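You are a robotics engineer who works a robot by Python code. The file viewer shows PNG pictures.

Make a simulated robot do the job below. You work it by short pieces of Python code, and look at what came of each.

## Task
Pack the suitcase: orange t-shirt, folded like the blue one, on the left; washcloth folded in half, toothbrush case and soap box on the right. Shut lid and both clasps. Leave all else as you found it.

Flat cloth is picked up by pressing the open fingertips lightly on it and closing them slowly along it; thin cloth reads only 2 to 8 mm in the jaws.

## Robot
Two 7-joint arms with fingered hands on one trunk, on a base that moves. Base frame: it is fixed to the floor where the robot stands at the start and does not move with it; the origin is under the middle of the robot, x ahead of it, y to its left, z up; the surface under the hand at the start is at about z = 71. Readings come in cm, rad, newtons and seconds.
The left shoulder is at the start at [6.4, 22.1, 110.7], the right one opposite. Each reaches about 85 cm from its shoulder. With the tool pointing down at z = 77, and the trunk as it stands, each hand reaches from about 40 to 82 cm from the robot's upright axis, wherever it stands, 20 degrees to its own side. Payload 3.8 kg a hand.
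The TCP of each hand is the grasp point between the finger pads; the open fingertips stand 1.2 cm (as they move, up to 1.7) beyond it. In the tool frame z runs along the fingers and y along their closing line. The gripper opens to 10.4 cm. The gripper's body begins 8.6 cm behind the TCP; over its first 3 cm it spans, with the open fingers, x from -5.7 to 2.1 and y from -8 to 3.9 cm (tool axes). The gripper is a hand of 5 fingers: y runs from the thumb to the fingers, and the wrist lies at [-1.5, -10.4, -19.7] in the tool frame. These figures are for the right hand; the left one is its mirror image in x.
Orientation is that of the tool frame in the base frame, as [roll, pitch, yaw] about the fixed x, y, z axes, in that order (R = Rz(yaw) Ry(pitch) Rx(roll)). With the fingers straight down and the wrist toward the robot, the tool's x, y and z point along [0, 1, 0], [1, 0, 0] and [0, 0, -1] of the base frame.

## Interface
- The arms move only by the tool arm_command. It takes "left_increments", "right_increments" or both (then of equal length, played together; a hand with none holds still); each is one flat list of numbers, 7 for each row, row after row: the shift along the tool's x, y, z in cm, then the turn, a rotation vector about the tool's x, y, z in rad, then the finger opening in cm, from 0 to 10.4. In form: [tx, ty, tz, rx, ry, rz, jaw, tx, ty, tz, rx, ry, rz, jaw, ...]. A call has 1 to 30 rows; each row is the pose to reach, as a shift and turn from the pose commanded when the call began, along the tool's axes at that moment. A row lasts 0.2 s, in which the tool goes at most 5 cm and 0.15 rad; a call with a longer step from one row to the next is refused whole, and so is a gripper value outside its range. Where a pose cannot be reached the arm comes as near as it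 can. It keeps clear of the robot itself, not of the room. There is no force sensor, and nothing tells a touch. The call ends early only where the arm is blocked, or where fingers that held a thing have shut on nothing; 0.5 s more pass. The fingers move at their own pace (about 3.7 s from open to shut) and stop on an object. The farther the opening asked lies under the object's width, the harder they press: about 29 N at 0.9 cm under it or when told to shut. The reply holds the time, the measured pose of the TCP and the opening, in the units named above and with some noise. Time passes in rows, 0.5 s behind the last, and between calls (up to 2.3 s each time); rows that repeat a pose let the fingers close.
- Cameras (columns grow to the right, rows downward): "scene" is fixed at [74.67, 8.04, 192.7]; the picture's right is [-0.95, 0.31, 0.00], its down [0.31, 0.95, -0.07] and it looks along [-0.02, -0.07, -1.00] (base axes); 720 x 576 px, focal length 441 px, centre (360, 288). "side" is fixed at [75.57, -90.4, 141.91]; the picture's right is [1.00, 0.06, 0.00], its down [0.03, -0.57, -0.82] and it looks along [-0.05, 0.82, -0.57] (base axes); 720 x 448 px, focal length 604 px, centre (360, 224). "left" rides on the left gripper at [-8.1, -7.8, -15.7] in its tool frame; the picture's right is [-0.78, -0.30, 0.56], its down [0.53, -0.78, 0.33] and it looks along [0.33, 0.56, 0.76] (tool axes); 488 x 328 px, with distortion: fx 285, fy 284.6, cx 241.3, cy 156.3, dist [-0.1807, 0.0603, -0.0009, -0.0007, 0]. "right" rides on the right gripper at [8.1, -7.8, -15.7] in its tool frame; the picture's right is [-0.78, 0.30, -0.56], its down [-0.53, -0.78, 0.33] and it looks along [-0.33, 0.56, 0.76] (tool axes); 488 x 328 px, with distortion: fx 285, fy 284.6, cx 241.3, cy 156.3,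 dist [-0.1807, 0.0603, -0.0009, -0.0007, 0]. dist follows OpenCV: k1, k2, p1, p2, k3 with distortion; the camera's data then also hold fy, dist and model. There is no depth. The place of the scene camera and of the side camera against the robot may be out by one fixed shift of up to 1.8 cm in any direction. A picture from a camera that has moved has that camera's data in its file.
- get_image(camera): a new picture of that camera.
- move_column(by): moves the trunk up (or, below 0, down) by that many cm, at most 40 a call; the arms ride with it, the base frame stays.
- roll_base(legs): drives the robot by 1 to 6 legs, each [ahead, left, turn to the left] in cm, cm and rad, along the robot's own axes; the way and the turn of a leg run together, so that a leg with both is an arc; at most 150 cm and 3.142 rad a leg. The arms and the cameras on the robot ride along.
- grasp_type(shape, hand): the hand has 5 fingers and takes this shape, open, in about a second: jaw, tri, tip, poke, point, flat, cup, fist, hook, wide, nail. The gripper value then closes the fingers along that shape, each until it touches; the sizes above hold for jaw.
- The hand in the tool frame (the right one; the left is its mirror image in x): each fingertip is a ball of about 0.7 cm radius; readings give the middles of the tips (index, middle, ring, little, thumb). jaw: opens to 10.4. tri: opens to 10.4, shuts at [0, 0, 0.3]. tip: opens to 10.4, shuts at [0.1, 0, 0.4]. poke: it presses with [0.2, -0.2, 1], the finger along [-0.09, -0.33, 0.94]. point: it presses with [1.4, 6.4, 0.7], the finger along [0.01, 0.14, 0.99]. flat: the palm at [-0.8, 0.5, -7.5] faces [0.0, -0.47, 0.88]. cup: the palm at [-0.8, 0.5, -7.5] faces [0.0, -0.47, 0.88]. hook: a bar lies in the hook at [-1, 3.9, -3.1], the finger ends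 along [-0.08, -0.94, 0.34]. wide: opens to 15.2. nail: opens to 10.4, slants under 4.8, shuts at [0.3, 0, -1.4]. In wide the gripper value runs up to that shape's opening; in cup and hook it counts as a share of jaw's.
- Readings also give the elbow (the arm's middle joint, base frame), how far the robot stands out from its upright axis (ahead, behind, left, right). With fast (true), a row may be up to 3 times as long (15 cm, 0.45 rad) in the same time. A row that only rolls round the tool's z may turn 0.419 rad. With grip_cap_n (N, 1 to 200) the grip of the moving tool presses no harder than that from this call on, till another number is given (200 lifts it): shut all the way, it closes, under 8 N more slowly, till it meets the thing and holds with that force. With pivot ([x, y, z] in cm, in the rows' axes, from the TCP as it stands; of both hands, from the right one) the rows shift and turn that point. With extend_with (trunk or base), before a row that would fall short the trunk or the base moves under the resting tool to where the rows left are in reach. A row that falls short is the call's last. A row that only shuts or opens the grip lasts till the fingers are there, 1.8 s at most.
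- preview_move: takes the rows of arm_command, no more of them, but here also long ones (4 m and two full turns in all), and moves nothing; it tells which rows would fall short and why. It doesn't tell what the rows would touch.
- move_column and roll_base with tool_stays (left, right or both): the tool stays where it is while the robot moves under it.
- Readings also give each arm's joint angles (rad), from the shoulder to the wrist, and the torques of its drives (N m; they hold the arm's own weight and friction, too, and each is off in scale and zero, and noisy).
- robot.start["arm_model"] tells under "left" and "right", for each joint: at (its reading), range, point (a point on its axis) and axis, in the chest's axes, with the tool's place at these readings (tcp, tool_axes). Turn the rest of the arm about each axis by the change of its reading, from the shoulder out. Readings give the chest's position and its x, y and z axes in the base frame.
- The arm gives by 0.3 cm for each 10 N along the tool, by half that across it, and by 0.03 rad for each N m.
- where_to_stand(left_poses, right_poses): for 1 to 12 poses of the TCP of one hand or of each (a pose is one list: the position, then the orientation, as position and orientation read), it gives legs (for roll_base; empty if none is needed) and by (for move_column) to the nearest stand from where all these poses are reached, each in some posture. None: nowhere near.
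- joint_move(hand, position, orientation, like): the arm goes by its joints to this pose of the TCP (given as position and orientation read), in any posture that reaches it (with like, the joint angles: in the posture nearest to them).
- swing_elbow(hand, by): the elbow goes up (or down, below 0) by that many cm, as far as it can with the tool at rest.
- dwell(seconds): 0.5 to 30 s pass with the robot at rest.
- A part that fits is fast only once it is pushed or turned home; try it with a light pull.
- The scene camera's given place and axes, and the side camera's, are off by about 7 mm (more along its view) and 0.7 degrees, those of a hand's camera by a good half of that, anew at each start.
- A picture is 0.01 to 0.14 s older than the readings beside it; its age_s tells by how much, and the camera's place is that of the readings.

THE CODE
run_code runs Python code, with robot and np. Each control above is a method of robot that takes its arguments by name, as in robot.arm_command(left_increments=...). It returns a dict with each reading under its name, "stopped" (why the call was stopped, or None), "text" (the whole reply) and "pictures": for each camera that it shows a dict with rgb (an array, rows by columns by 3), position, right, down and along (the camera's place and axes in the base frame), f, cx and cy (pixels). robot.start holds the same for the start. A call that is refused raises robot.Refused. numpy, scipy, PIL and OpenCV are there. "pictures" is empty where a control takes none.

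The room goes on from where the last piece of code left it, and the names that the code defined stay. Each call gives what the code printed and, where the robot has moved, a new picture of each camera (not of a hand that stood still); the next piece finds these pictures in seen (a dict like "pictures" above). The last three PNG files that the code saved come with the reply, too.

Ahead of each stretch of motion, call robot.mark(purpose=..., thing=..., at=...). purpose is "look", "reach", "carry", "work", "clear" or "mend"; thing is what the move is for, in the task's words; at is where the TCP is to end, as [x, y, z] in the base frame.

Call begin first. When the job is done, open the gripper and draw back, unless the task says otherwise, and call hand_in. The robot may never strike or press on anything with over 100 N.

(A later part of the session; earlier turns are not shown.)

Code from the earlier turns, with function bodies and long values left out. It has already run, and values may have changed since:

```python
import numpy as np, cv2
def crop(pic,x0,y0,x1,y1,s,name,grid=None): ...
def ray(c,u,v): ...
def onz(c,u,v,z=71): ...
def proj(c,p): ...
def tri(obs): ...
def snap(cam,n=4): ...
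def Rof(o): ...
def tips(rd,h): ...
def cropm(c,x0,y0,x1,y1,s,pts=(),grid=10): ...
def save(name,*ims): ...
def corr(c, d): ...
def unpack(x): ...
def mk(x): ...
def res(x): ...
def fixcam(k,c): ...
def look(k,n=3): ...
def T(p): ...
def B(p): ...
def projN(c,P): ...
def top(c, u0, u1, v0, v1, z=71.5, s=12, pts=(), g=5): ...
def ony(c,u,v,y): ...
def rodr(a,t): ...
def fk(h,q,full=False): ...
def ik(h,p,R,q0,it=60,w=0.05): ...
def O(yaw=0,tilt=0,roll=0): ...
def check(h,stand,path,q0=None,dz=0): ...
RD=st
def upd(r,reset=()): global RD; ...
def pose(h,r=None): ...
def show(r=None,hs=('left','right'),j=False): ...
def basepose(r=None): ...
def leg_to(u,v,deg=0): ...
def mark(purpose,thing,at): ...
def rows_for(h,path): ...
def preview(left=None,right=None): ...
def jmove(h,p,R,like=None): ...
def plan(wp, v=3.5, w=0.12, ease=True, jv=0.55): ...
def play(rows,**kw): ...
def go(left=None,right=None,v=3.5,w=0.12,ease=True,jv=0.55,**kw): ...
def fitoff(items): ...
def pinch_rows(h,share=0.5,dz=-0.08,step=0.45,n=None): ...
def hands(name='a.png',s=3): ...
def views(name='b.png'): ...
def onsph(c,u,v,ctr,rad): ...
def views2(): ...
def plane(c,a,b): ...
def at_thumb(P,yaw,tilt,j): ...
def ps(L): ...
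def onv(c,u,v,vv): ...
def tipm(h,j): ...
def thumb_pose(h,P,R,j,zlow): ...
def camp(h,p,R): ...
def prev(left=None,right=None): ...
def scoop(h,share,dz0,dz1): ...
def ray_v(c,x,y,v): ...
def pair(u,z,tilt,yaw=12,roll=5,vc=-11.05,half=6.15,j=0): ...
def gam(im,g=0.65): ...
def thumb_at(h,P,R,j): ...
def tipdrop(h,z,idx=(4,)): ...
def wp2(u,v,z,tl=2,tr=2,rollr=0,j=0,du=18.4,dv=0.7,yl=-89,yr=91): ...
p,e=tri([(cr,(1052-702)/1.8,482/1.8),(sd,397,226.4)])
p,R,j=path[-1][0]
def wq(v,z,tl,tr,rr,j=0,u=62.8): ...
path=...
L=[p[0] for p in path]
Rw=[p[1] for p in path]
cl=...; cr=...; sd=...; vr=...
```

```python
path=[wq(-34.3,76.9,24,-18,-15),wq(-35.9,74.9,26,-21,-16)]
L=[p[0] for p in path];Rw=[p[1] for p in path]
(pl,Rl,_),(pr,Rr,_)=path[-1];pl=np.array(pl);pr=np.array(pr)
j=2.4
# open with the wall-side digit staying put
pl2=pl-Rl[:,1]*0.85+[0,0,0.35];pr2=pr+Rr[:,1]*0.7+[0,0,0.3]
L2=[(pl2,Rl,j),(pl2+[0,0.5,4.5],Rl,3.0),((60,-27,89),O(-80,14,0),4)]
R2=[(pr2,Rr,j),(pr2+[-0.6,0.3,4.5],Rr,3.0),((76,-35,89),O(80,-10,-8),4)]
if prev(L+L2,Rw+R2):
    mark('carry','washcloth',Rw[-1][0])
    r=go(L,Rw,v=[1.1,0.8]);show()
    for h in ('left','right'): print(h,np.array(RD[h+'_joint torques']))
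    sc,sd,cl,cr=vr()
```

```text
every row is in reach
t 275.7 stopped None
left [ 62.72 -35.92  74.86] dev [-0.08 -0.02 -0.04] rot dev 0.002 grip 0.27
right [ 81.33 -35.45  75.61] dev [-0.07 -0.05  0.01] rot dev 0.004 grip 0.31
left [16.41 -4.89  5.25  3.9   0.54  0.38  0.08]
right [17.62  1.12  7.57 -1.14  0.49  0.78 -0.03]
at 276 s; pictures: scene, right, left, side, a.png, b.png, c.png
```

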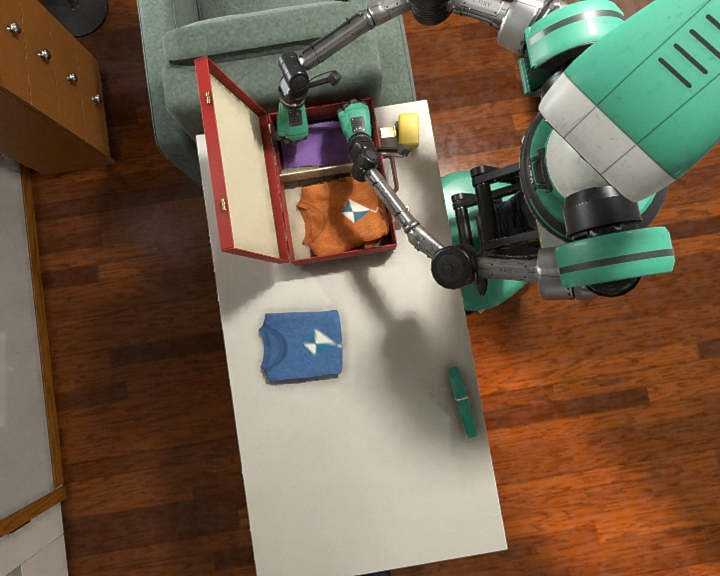

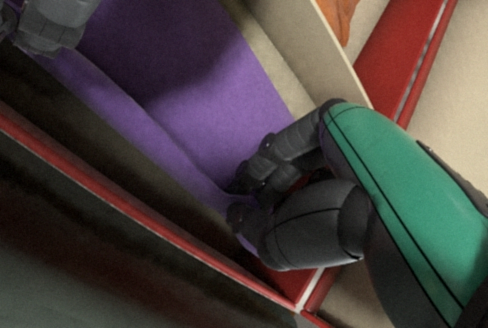

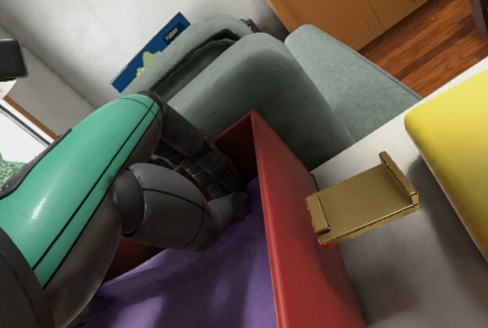

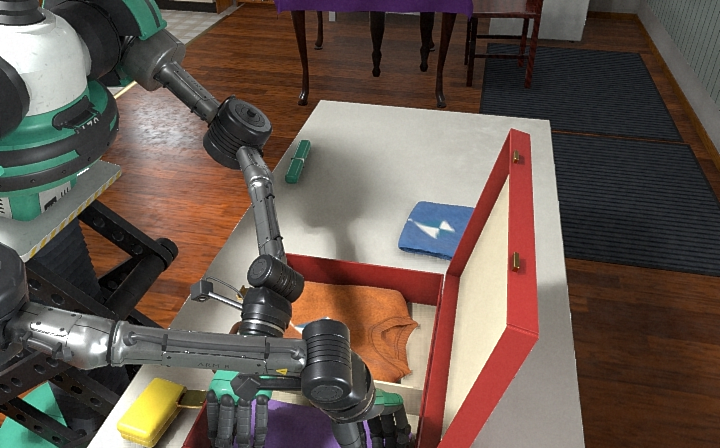

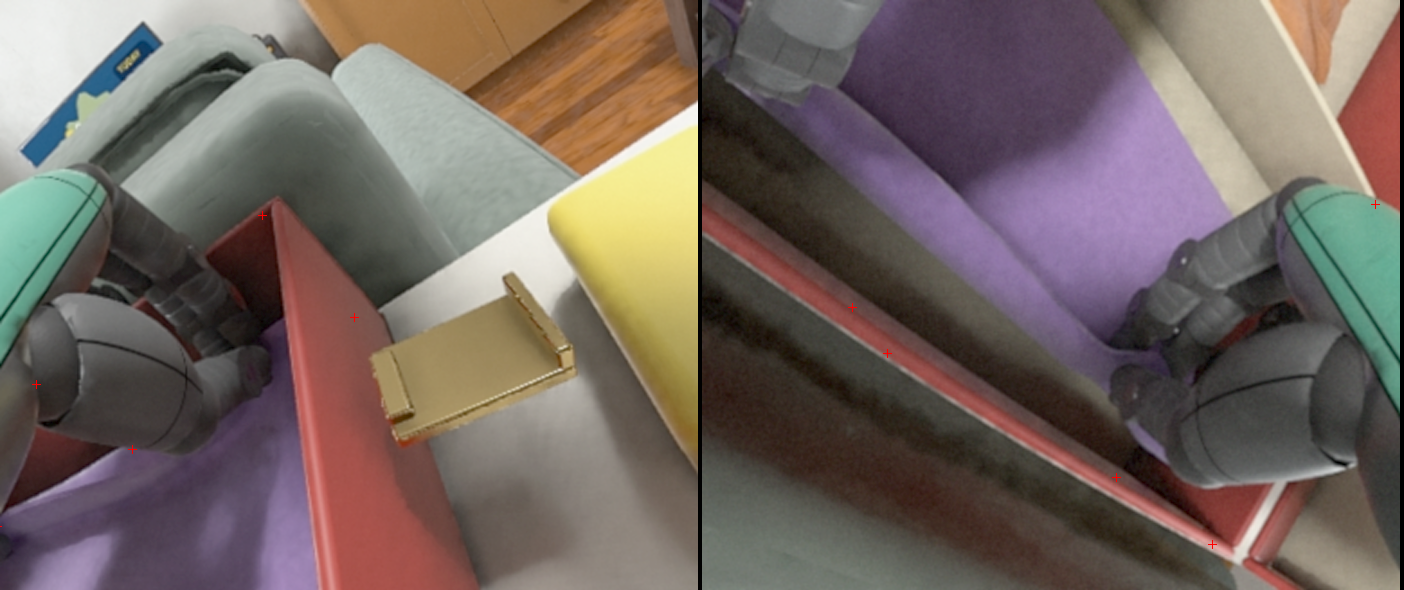

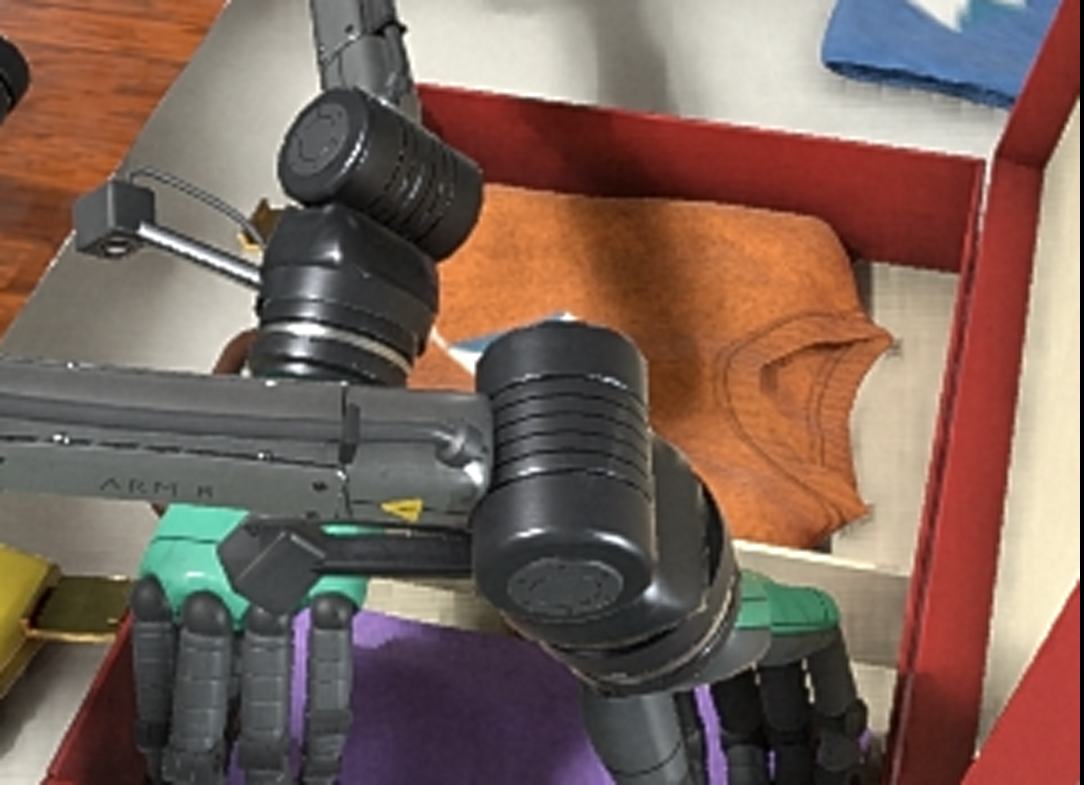

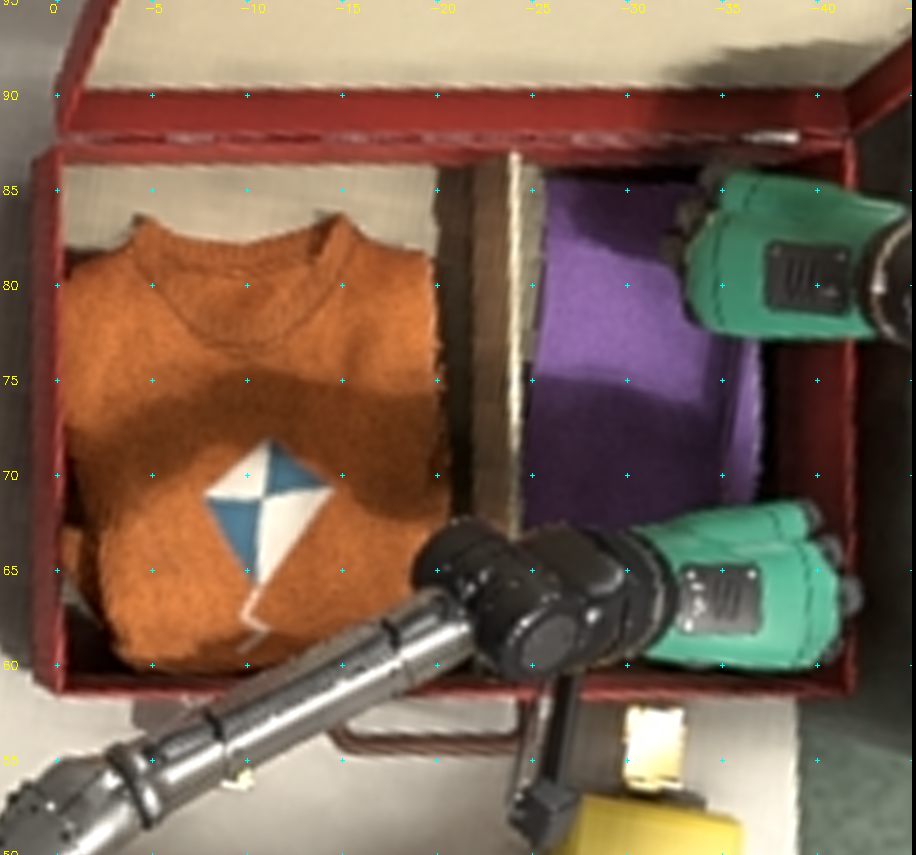

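```python
L2=[(pl2,Rl,j),(pl2+[0,0.5,4.5],Rl,3.0),((60,-18,89),O(-72,12,0),4.5)]
R2=[(pr2,Rr,j),(pr2+[-0.6,0.3,4.5],Rr,3.0),((72,-38,89),O(65,-10,-6),4.5)]
if prev(L2,R2):
    mark('clear','washcloth',R2[-1][0])
    r=go(L2,R2,v=[1,1.6,3],jv=0.4);show(j=True)
    sc,sd,cl,cr=vr()
```

```text
every row is in reach
t 279.9 stopped None
left [ 59.95 -18.03  88.89] dev [-0.05 -0.03 -0.11] rot dev 0.004 grip 4.41
   q [1.785, 0.506, -1.744, 1.998, 1.187, -0.602, 0.449] tq [16.34, -0.55, 7.81, -0.41, -0.48, 0.94, 0.01] 
   tips [[-0.57, 3.0, 0.39], [1.13, 2.97, 0.38], [2.71, 3.04, 0.04], [4.31, 3.2, -1.19], [-0.01, -3.01, 0.27]] elbow [ 51.8   28.23 111.2 ]
right [ 71.98 -38.08  89.  ] dev [-0.02 -0.08  0.  ] rot dev 0.004 grip 4.37
   q [1.679, 1.204, -1.492, 1.602, 1.819, -1.175, -0.846] tq [13.47, -0.5, 8.68, -1.7, 0.68, 0.62, -0.01] 
   tips [[0.65, 3.04, 0.39], [-1.09, 2.92, 0.43], [-2.76, 3.02, 0.03], [-4.26, 3.19, -1.24], [0.03, -3.03, 0.27]] elbow [ 37.04 -53.63 110.19]
at 280 s; pictures: scene, right, left, side, a.png, b.png, c.png
```

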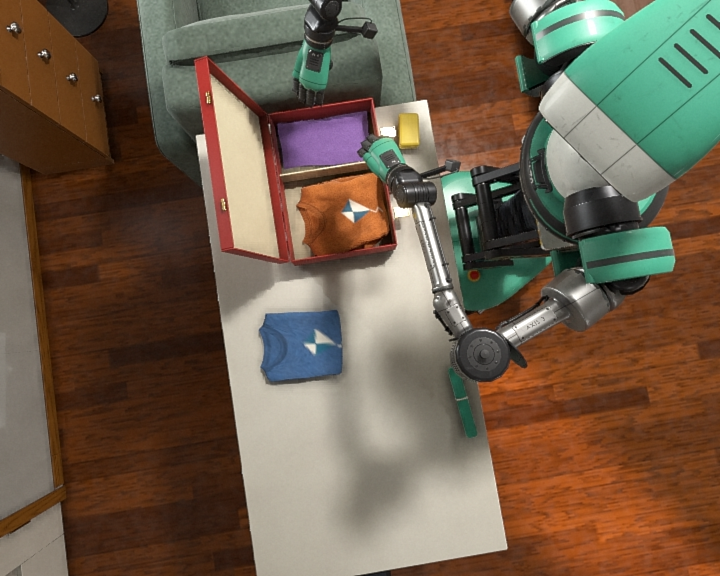

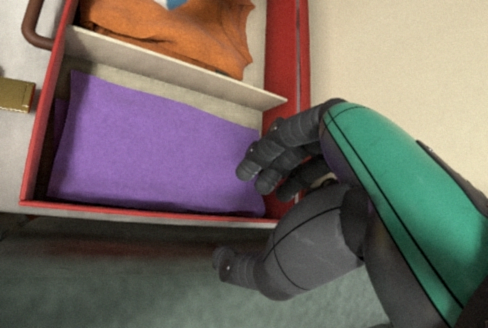

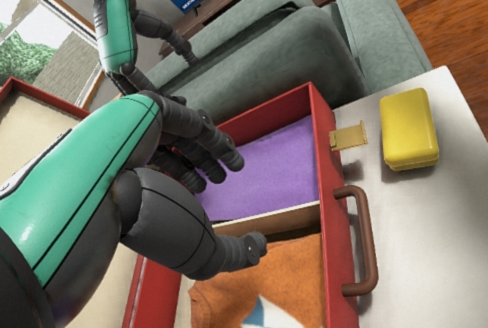

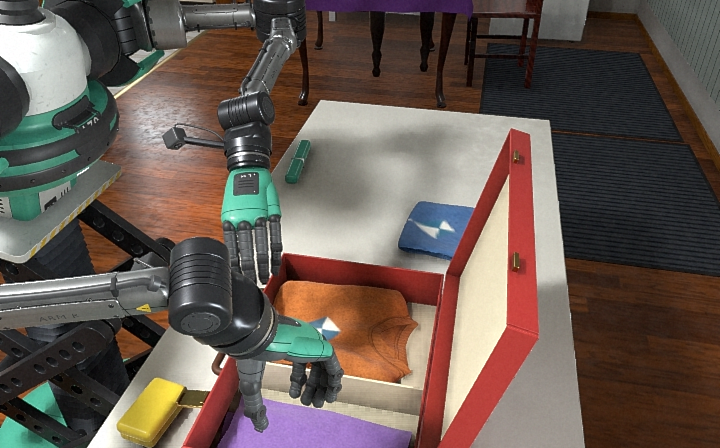

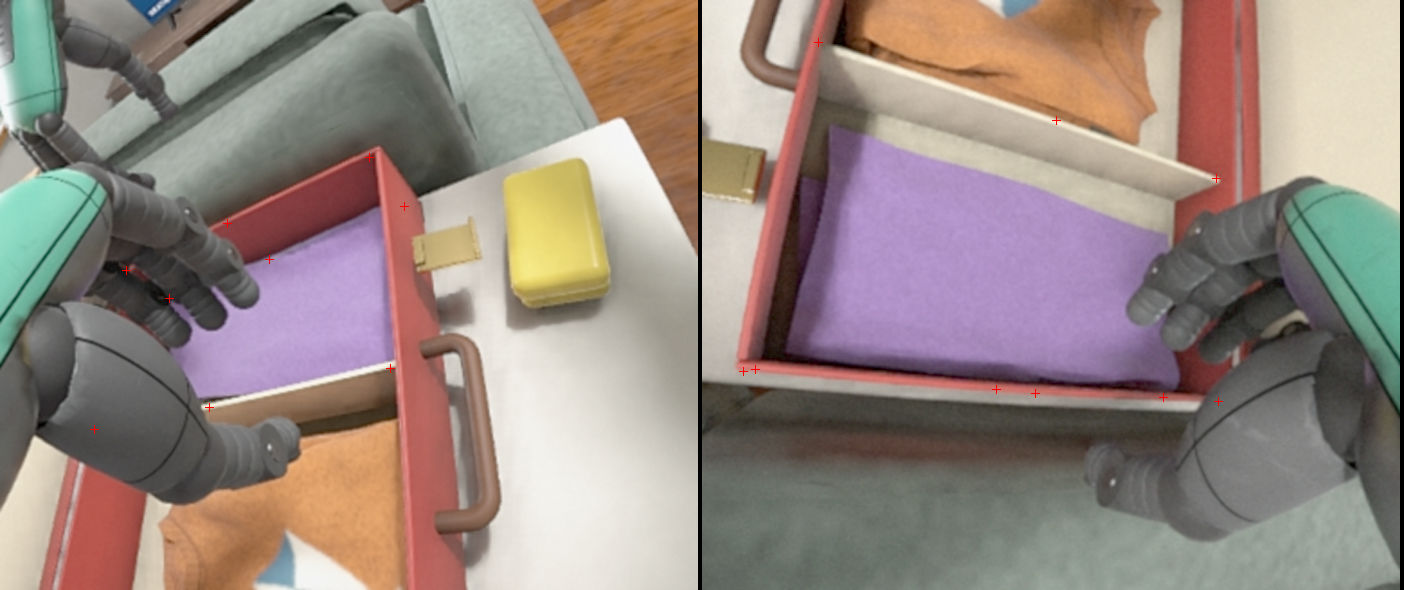

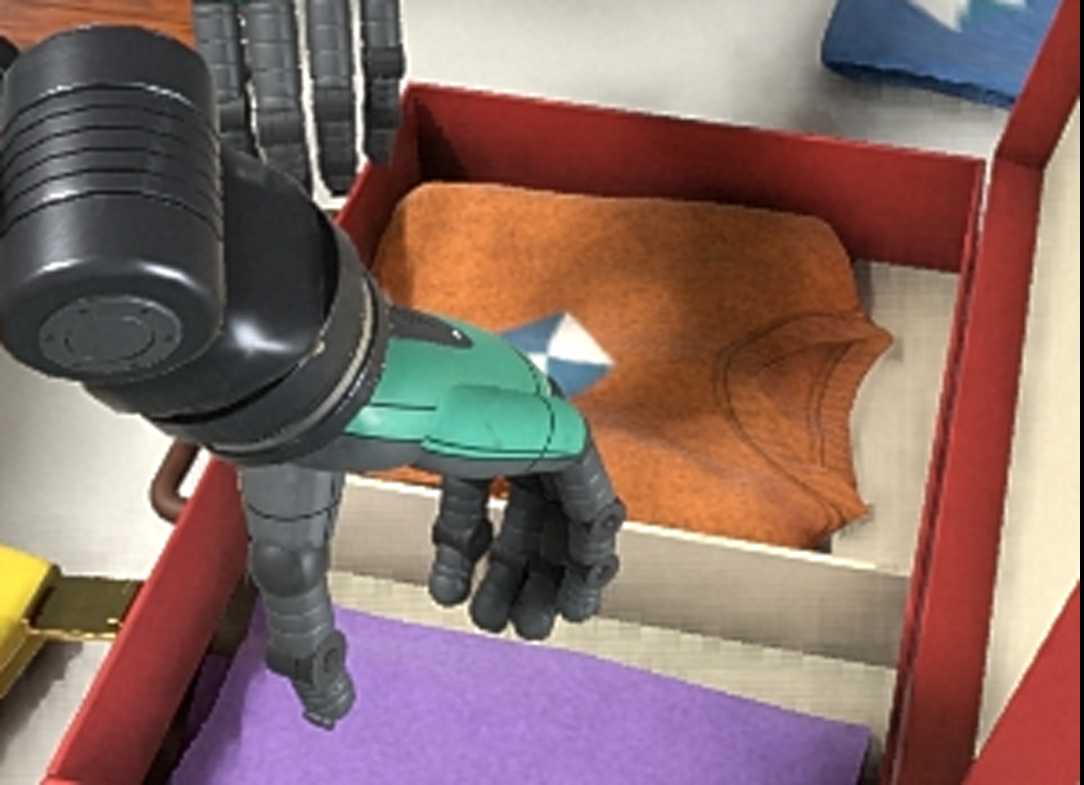

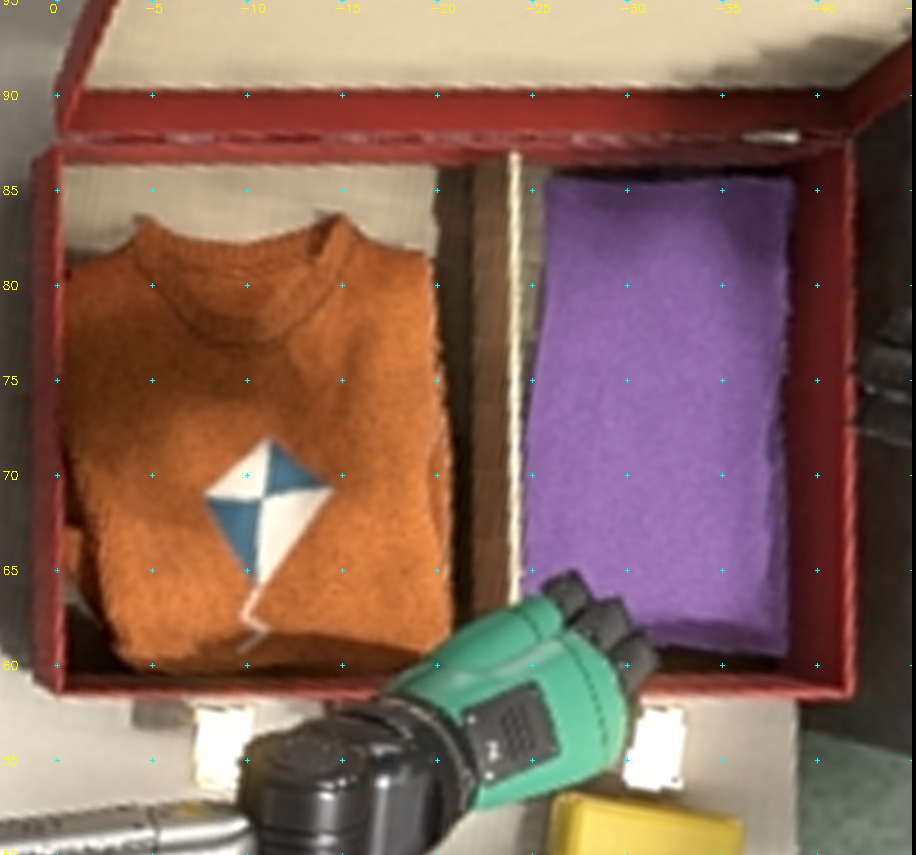

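```python
cr=look('right',8);cl=look('left',6);sd=look('side',6)
save('a.png',gam(top(cr,56,89,-41,-19,z=72.2,s=30,g=2)))
save('b.png',gam(cropm(cr,30,50,130,210,6,grid=0)),gam(cropm(cr,215,100,315,260,6,grid=0)))
save('c.png',gam(cropm(sd,200,380,430,448,5,grid=0)))
for k,(x,y),z in (('top near',((831-702)/1.8,126/1.8),72.4),('bottom near',((801-702)/1.8,177/1.8),72.1),('top far',((1167-702)/1.8,234/1.8),72.4),('fold near',((787-702)/1.8,352/1.8),72.6),('rim front',((818-702)/1.8,44/1.8),78),('rim front2',((750-702)/1.8,360/1.8),78)):
    print(k,T(onz(cr,x,y,z)))
```

```text
top near [ 60.71 -24.58  72.4 ]
bottom near [ 59.75 -27.97  72.1 ]
top far [ 85.7  -25.89  72.4 ]
fold near [ 60.72 -37.81  72.6 ]
rim front [ 59.36 -22.92  78.  ]
rim front2 [ 59.46 -38.41  78.  ]
at 280 s; pictures: a.png, b.png, c.png
```

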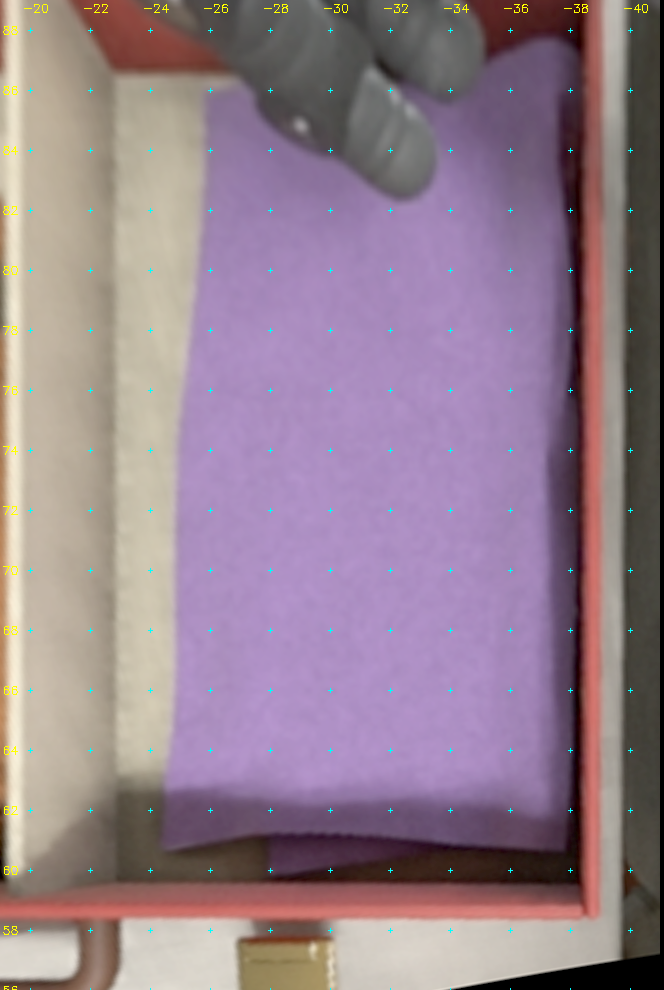

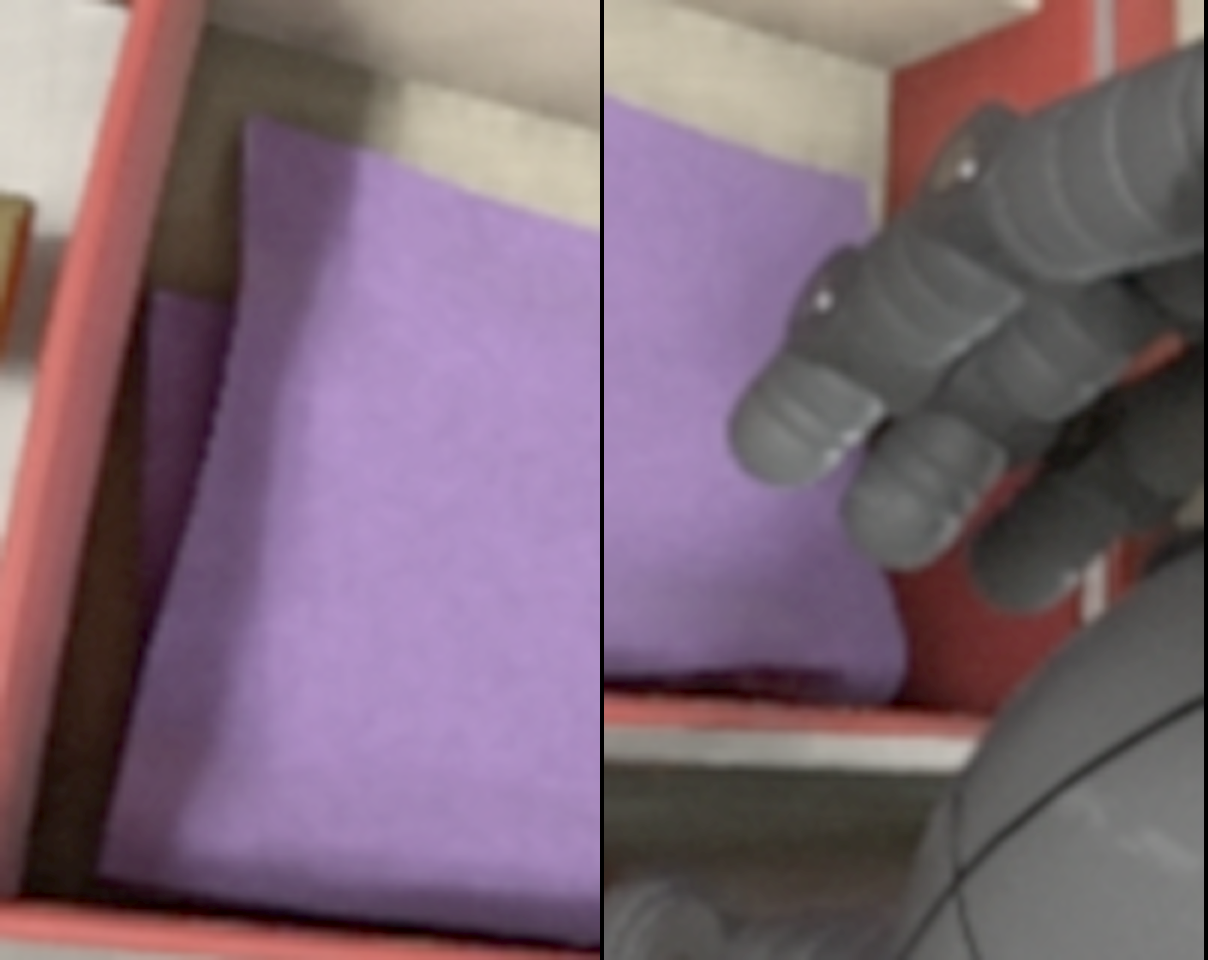

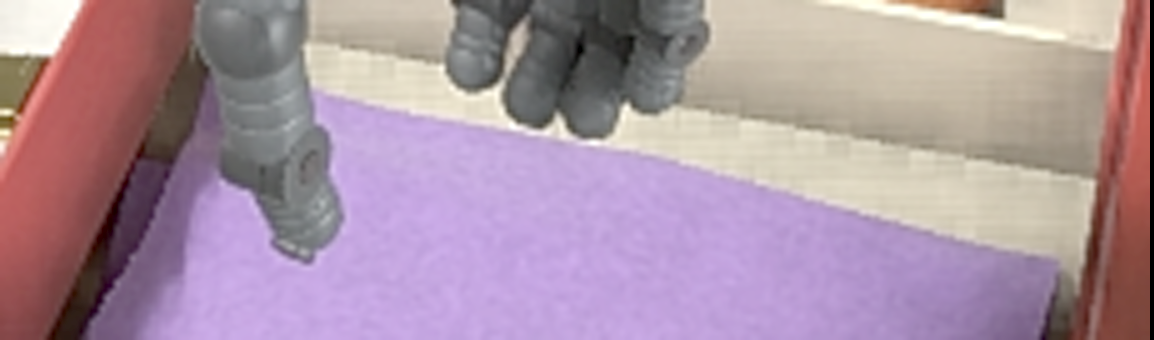

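```python
sc=look('scene',6)
save('a.png',top(sc,42,62,-42,-22,z=74,s=30,g=2),top(cl,42,62,-42,-22,z=74,s=30,g=2))
save('b.png',top(sc,42,56,31,58,z=73.2,s=36,g=2))
save('c.png',cropm(sd,100,365,220,448,6,grid=10),cropm(sd,275,130,325,213,6,grid=10))
Rt=O(90,38,12)
hv=thumb_at('right',(60.6,-29.0,76.5),Rt,9.4)
print(hv[0],(hv[0]+tipm('right',9.4)@Rt.T).round(1),camp('right',hv[0],Rt))
Rw=[((66,-30,87),O(80,16,4),7),hv,thumb_at('right',(60.3,-29,72.7),Rt,9.4),thumb_at('right',(60.3,-24,72.7),Rt,9.4)]
Rc=O(6,0,0)
L=[((56,12,89),O(-40,6,0),5),((48.2,44,81),Rc,5.5),((48.2,44.3,73),Rc,5.5),((48.2,44.3,73),Rc,5.5)]
prev(L,Rw)
```

```text
[ 60.66 -24.91  80.04] [[ 60.  -20.5  83.1]
 [ 61.6 -20.3  82.9]
 [ 63.4 -20.3  82.9]
 [ 65.1 -20.7  83.8]
 [ 60.6 -29.   76.5]] [ 56.   -41.55  88.67]
left hand would fall short: row 1, 2, 3, 4 (row 1: joint 4 at its end (1 is at the shoulder); short by 7.2 cm and 0.14 rad; another posture of the arm reaches the last pose; with extend_with the robot looks for a place from which the rows are in reach)
at 280 s; pictures: scene, side, a.png, b.png, c.png
```

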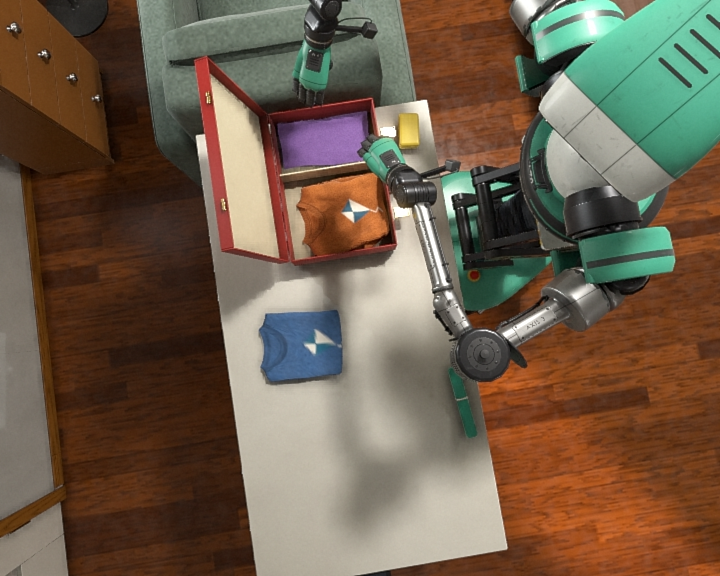

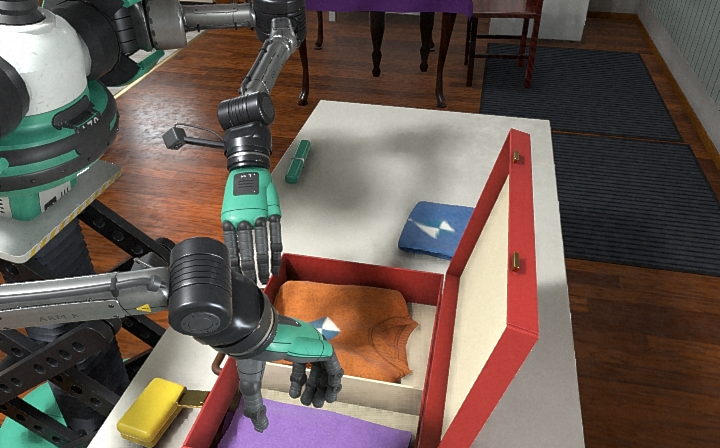

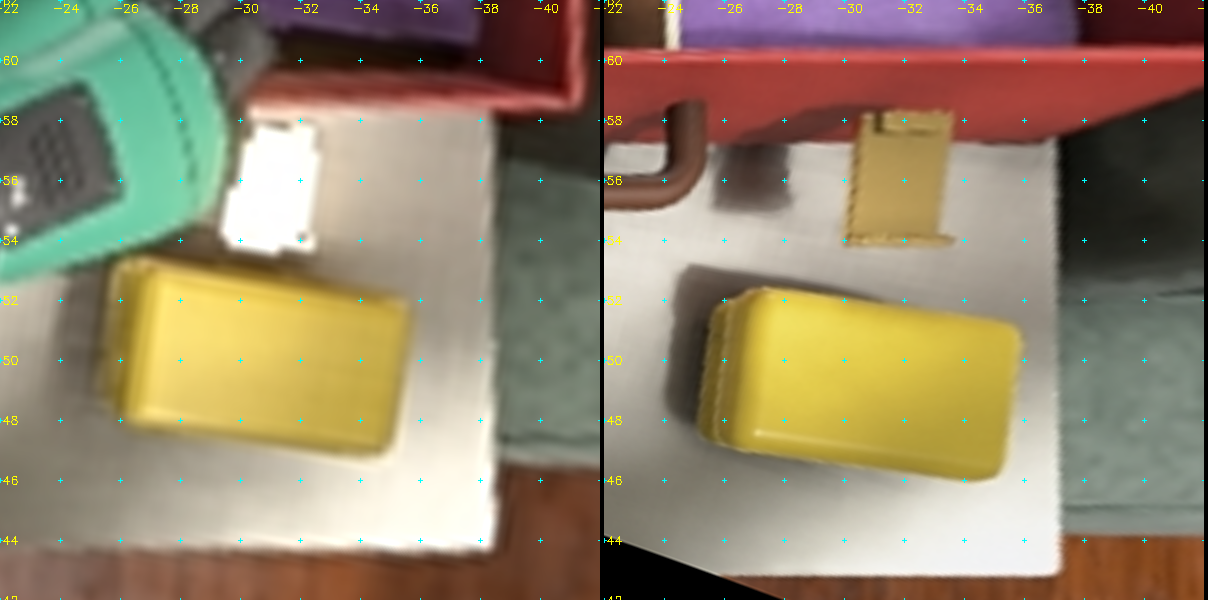

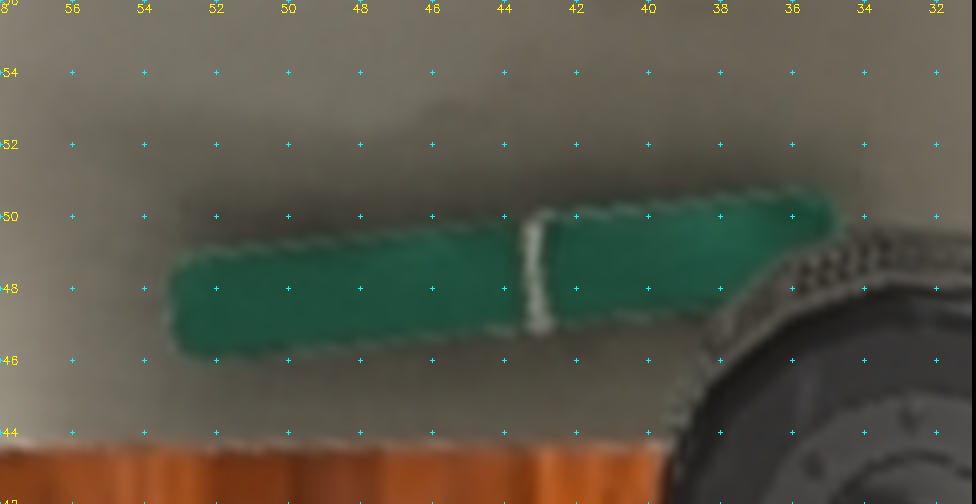

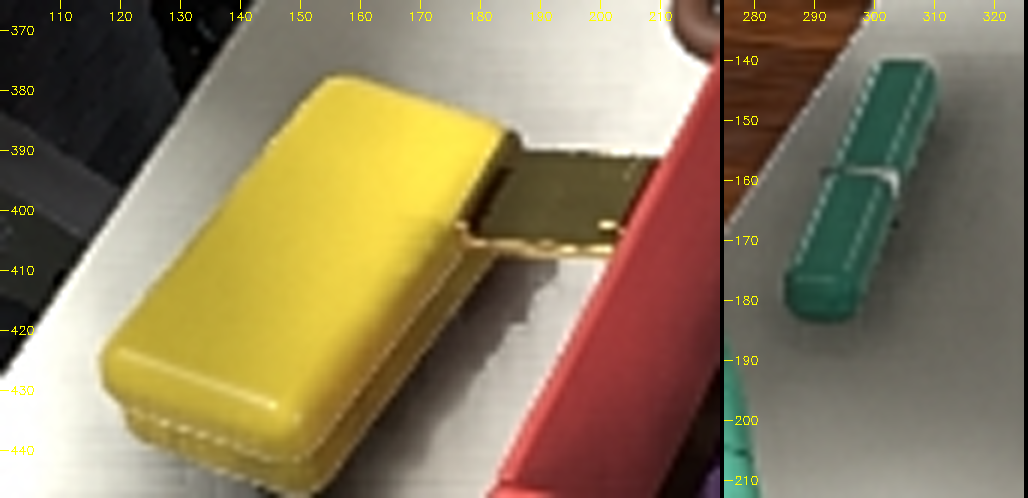

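```python
for tl in (0,-10):
    Rc=O(5.6,tl,0)
    L=[((63,8,88),O(-55,0,0),5),((59,30,84),O(-20,tl,0),5.5),((48.4,43.7,80),Rc,5.5),((48.4,43.7,72.6),Rc,5.5)]
    print(tl);prev(L,None)
    check('left',(18.3,-5.1,-0.8),[(p,R) for p,R,j in L],np.array(RD['left_joint angles']))
```

```text
0
every row is in reach
l [63.  8. 88.] err 0.0 0.00 [ 1.74  1.23 -1.64  2.21  1.48 -0.86  0.05] elbow [ 38.  43. 110.]
l [59. 30. 84.] err 0.0 0.00 [ 1.52  1.87 -1.61  2.28  1.37 -0.69  0.13] elbow [ 20.  46. 112.]
l [48.4 43.7 80. ] err 0.0 0.00 [ 1.29  2.27 -1.71  2.26  1.31 -0.36  0.25] elbow [ 10.  41. 118.]
l [48.4 43.7 72.6] err 0.0 0.00 [ 1.33  2.09 -1.93  2.13  0.79 -0.23  0.7 ] elbow [ 14.  44. 115.]
-10
every row is in reach
l [63.  8. 88.] err 0.0 0.00 [ 1.74  1.23 -1.64  2.21  1.48 -0.86  0.05] elbow [ 38.  43. 110.]
l [59. 30. 84.] err 0.0 0.00 [ 1.57  1.75 -1.57  2.21  1.41 -0.93  0.17] elbow [ 23.  46. 111.]
l [48.4 43.7 80. ] err 0.0 0.00 [ 1.37  2.18 -1.65  2.2   1.41 -0.65  0.2 ] elbow [ 12.  43. 116.]
l [48.4 43.7 72.6] err 0.0 0.00 [ 1.17  2.01 -1.72  2.09  1.17 -0.4   0.44] elbow [ 17.  45. 116.]
at 280 s; pictures: scene, side
```

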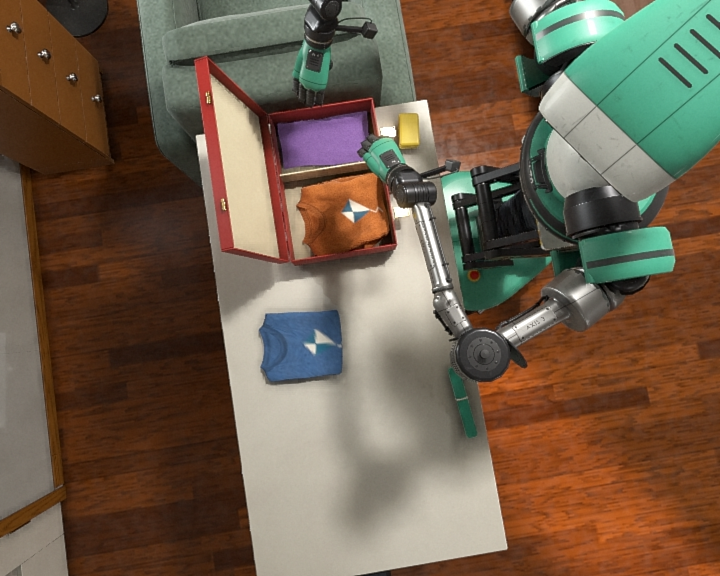

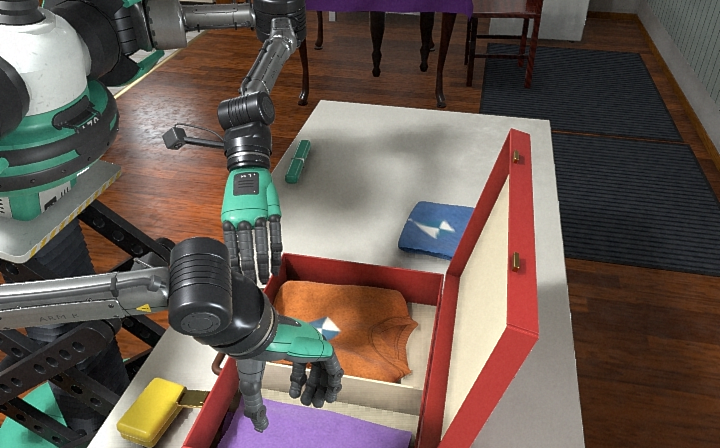

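```python
Rc=O(5.6,0,0)
L=[((63,8,88),O(-55,0,0),5),((59,30,84),O(-20,0,0),5.5),((48.4,43.7,78.5),Rc,5.5)]
hv=thumb_at('right',(60.7,-29.0,75.8),Rt,9.4)
Rw=[((68,-33,88),O(76,8,0),6.5),((63,-27,85),O(86,28,8),8.6),hv]
if prev(L,Rw):
    mark('reach','washcloth',hv[0])
    r=go(L,Rw,v=[4,4,3]);show(j=True)
    sd=look('side',3);cl=look('left',3);cr=look('right',4);sc=look('scene',3)
    th=T(tips(RD,'right')[4]);print(th)
    save('a.png',gam(cropm(cr,60,130,340,328,4,grid=0,pts=tipdrop('right',72.9))))
    save('b.png',cropm(sd,150,330,350,448,5,grid=0,pts=list(tips(RD,'right'))))
    save('c.png',top(cl,40,58,31,58,z=73.0,s=26,g=2,pts=[T(p) for p in tips(RD,'left')]),gam(top(cr,54,72,-38,-18,z=72.3,s=26,g=2,pts=[th])))
```

```text
every row is in reach
t 284.4 stopped None
left [48.31 43.68 78.54] dev [-0.09 -0.02  0.04] rot dev 0.002 grip 5.34
   q [1.782, 2.33, -2.005, 2.234, 1.225, -0.613, 0.105] tq [-1.19, -0.54, 6.89, 1.41, -0.22, 0.78, -0.06] 
   tips [[-0.59, 3.32, 0.39], [1.1, 3.42, 0.42], [2.8, 3.5, 0.01], [4.45, 3.66, -1.16], [-0.04, -3.51, 0.26]] elbow [  6.85  40.17 109.11]
right [ 60.73 -24.98  79.38] dev [-0.03 -0.07  0.04] rot dev 0.004 grip 9.48
   q [1.054, 1.08, -1.283, 1.415, 2.688, -1.335, -1.74] tq [12.28, 4.35, 7.06, 0.15, 1.37, -0.17, 0.05] 
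   tips [[0.63, 5.4, 0.42], [-1.13, 5.38, 0.41], [-2.78, 5.48, 0.11], [-4.18, 5.25, -1.63], [-0.03, -5.52, 0.35]] elbow [ 36.83 -51.85 100.98]
[ 60.68 -29.13  75.72]
at 284 s; pictures: scene, right, left, side, a.png, b.png, c.png
```

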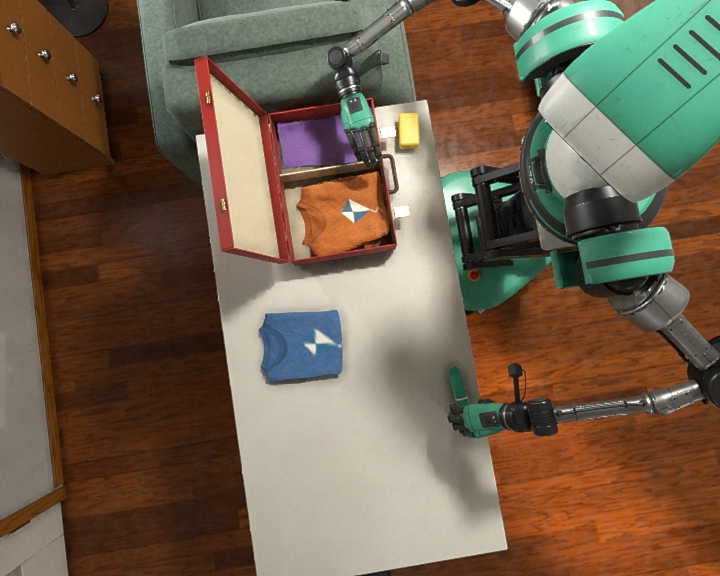

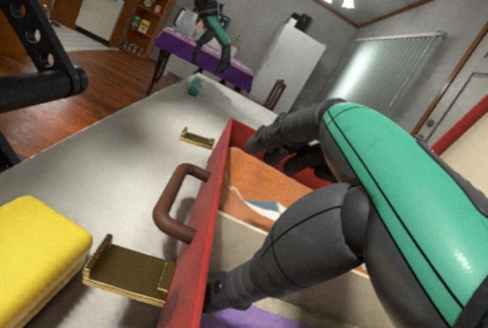

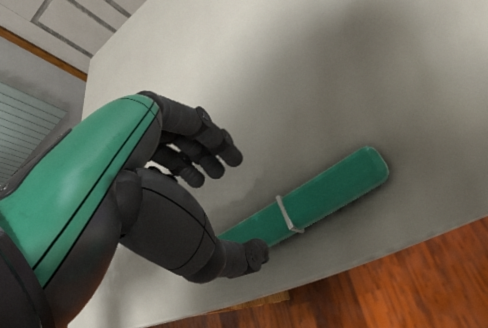

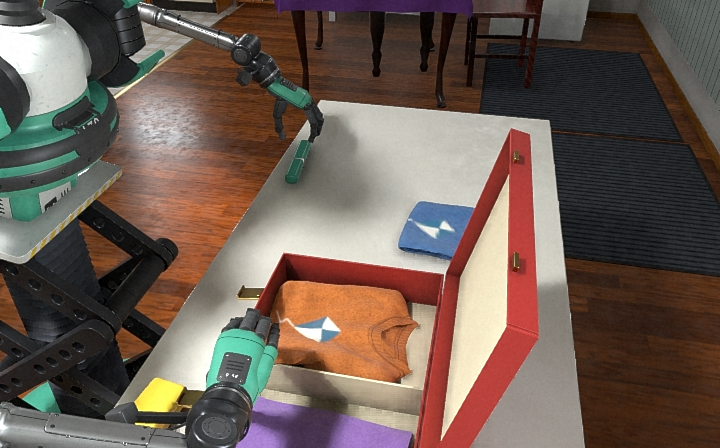

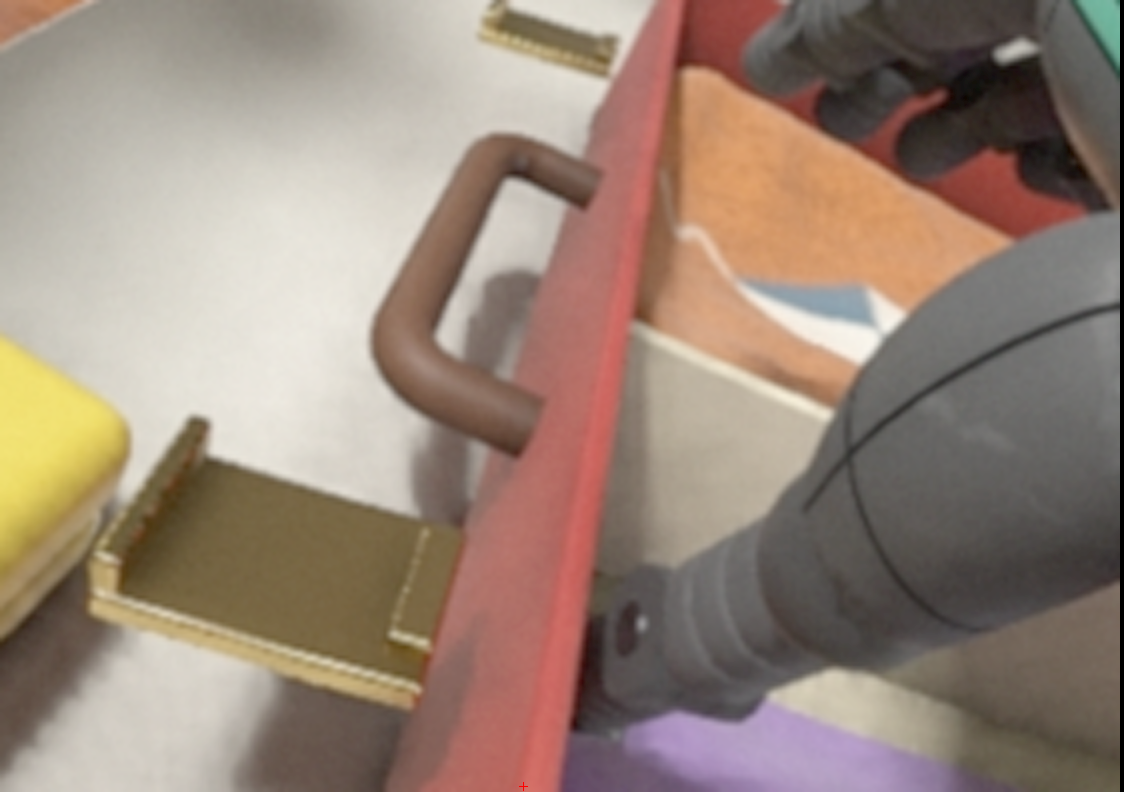

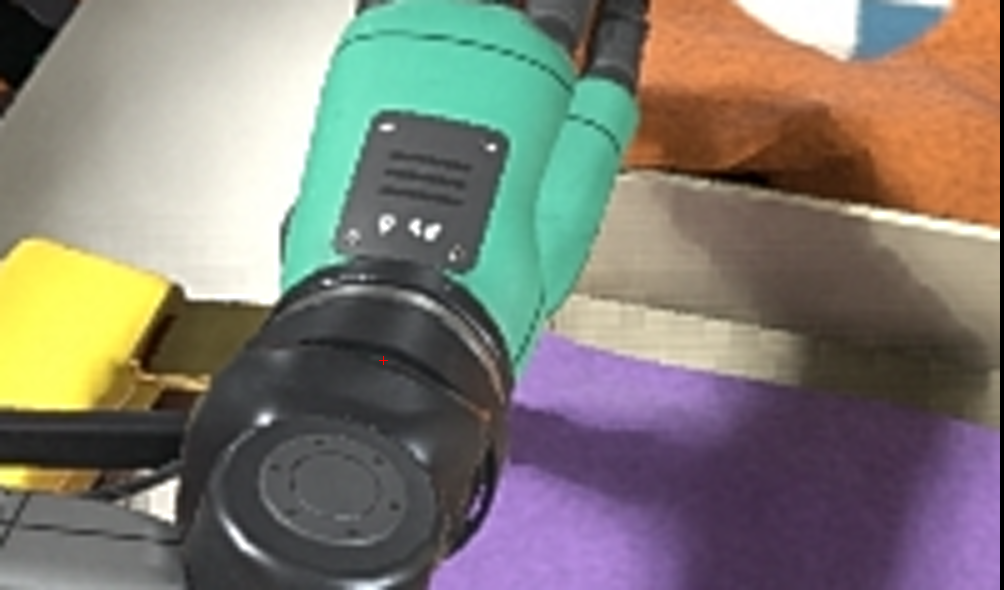

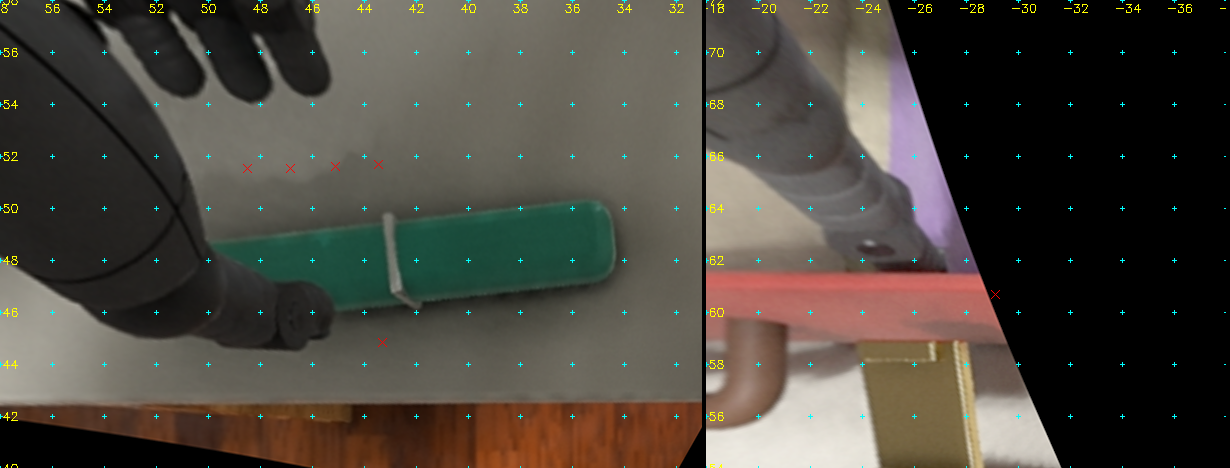

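```python
tq=np.array(RD['right_joint torques'])
ws=[thumb_at('right',P,Rt,9.4) for P in [(60.4,-28.7,73.8),(60.38,-28.7,72.85)]]
w2=[thumb_at('right',P,Rt,9.4) for P in [(60.38,-24,72.75)]]
if prev(None,ws+w2):
    mark('work','washcloth',ws[-1][0])
    r=go(None,ws,v=[1.0,0.4]);show(hs=('right',),j=True);print(np.array(RD['right_joint torques'])-tq)
    sc=look('scene',4);cr=look('right',3)
    save('a.png',gam(cropm(cr,60,130,340,328,4,grid=0)));save('c.png',top(sc,55,90,-42,-18,z=72.3,s=26,g=2))
```

```text
every row is in reach
t 285.8 stopped None
right [ 60.42 -24.68  76.44] dev [-0.02 -0.06  0.05] rot dev 0.004 grip 9.48
   q [0.916, 1.014, -1.152, 1.349, 2.613, -1.361, -1.765] tq [11.72, 5.42, 6.48, 0.79, 1.2, -0.02, 0.02] 
   tips [[0.63, 5.4, 0.42], [-1.13, 5.38, 0.41], [-2.78, 5.48, 0.11], [-4.18, 5.25, -1.63], [-0.03, -5.52, 0.35]] elbow [ 36.55 -50.79  98.5 ]
[-0.56  1.07 -0.58  0.64 -0.17  0.15 -0.03]
at 286 s; pictures: scene, right, side, a.png, c.png
```

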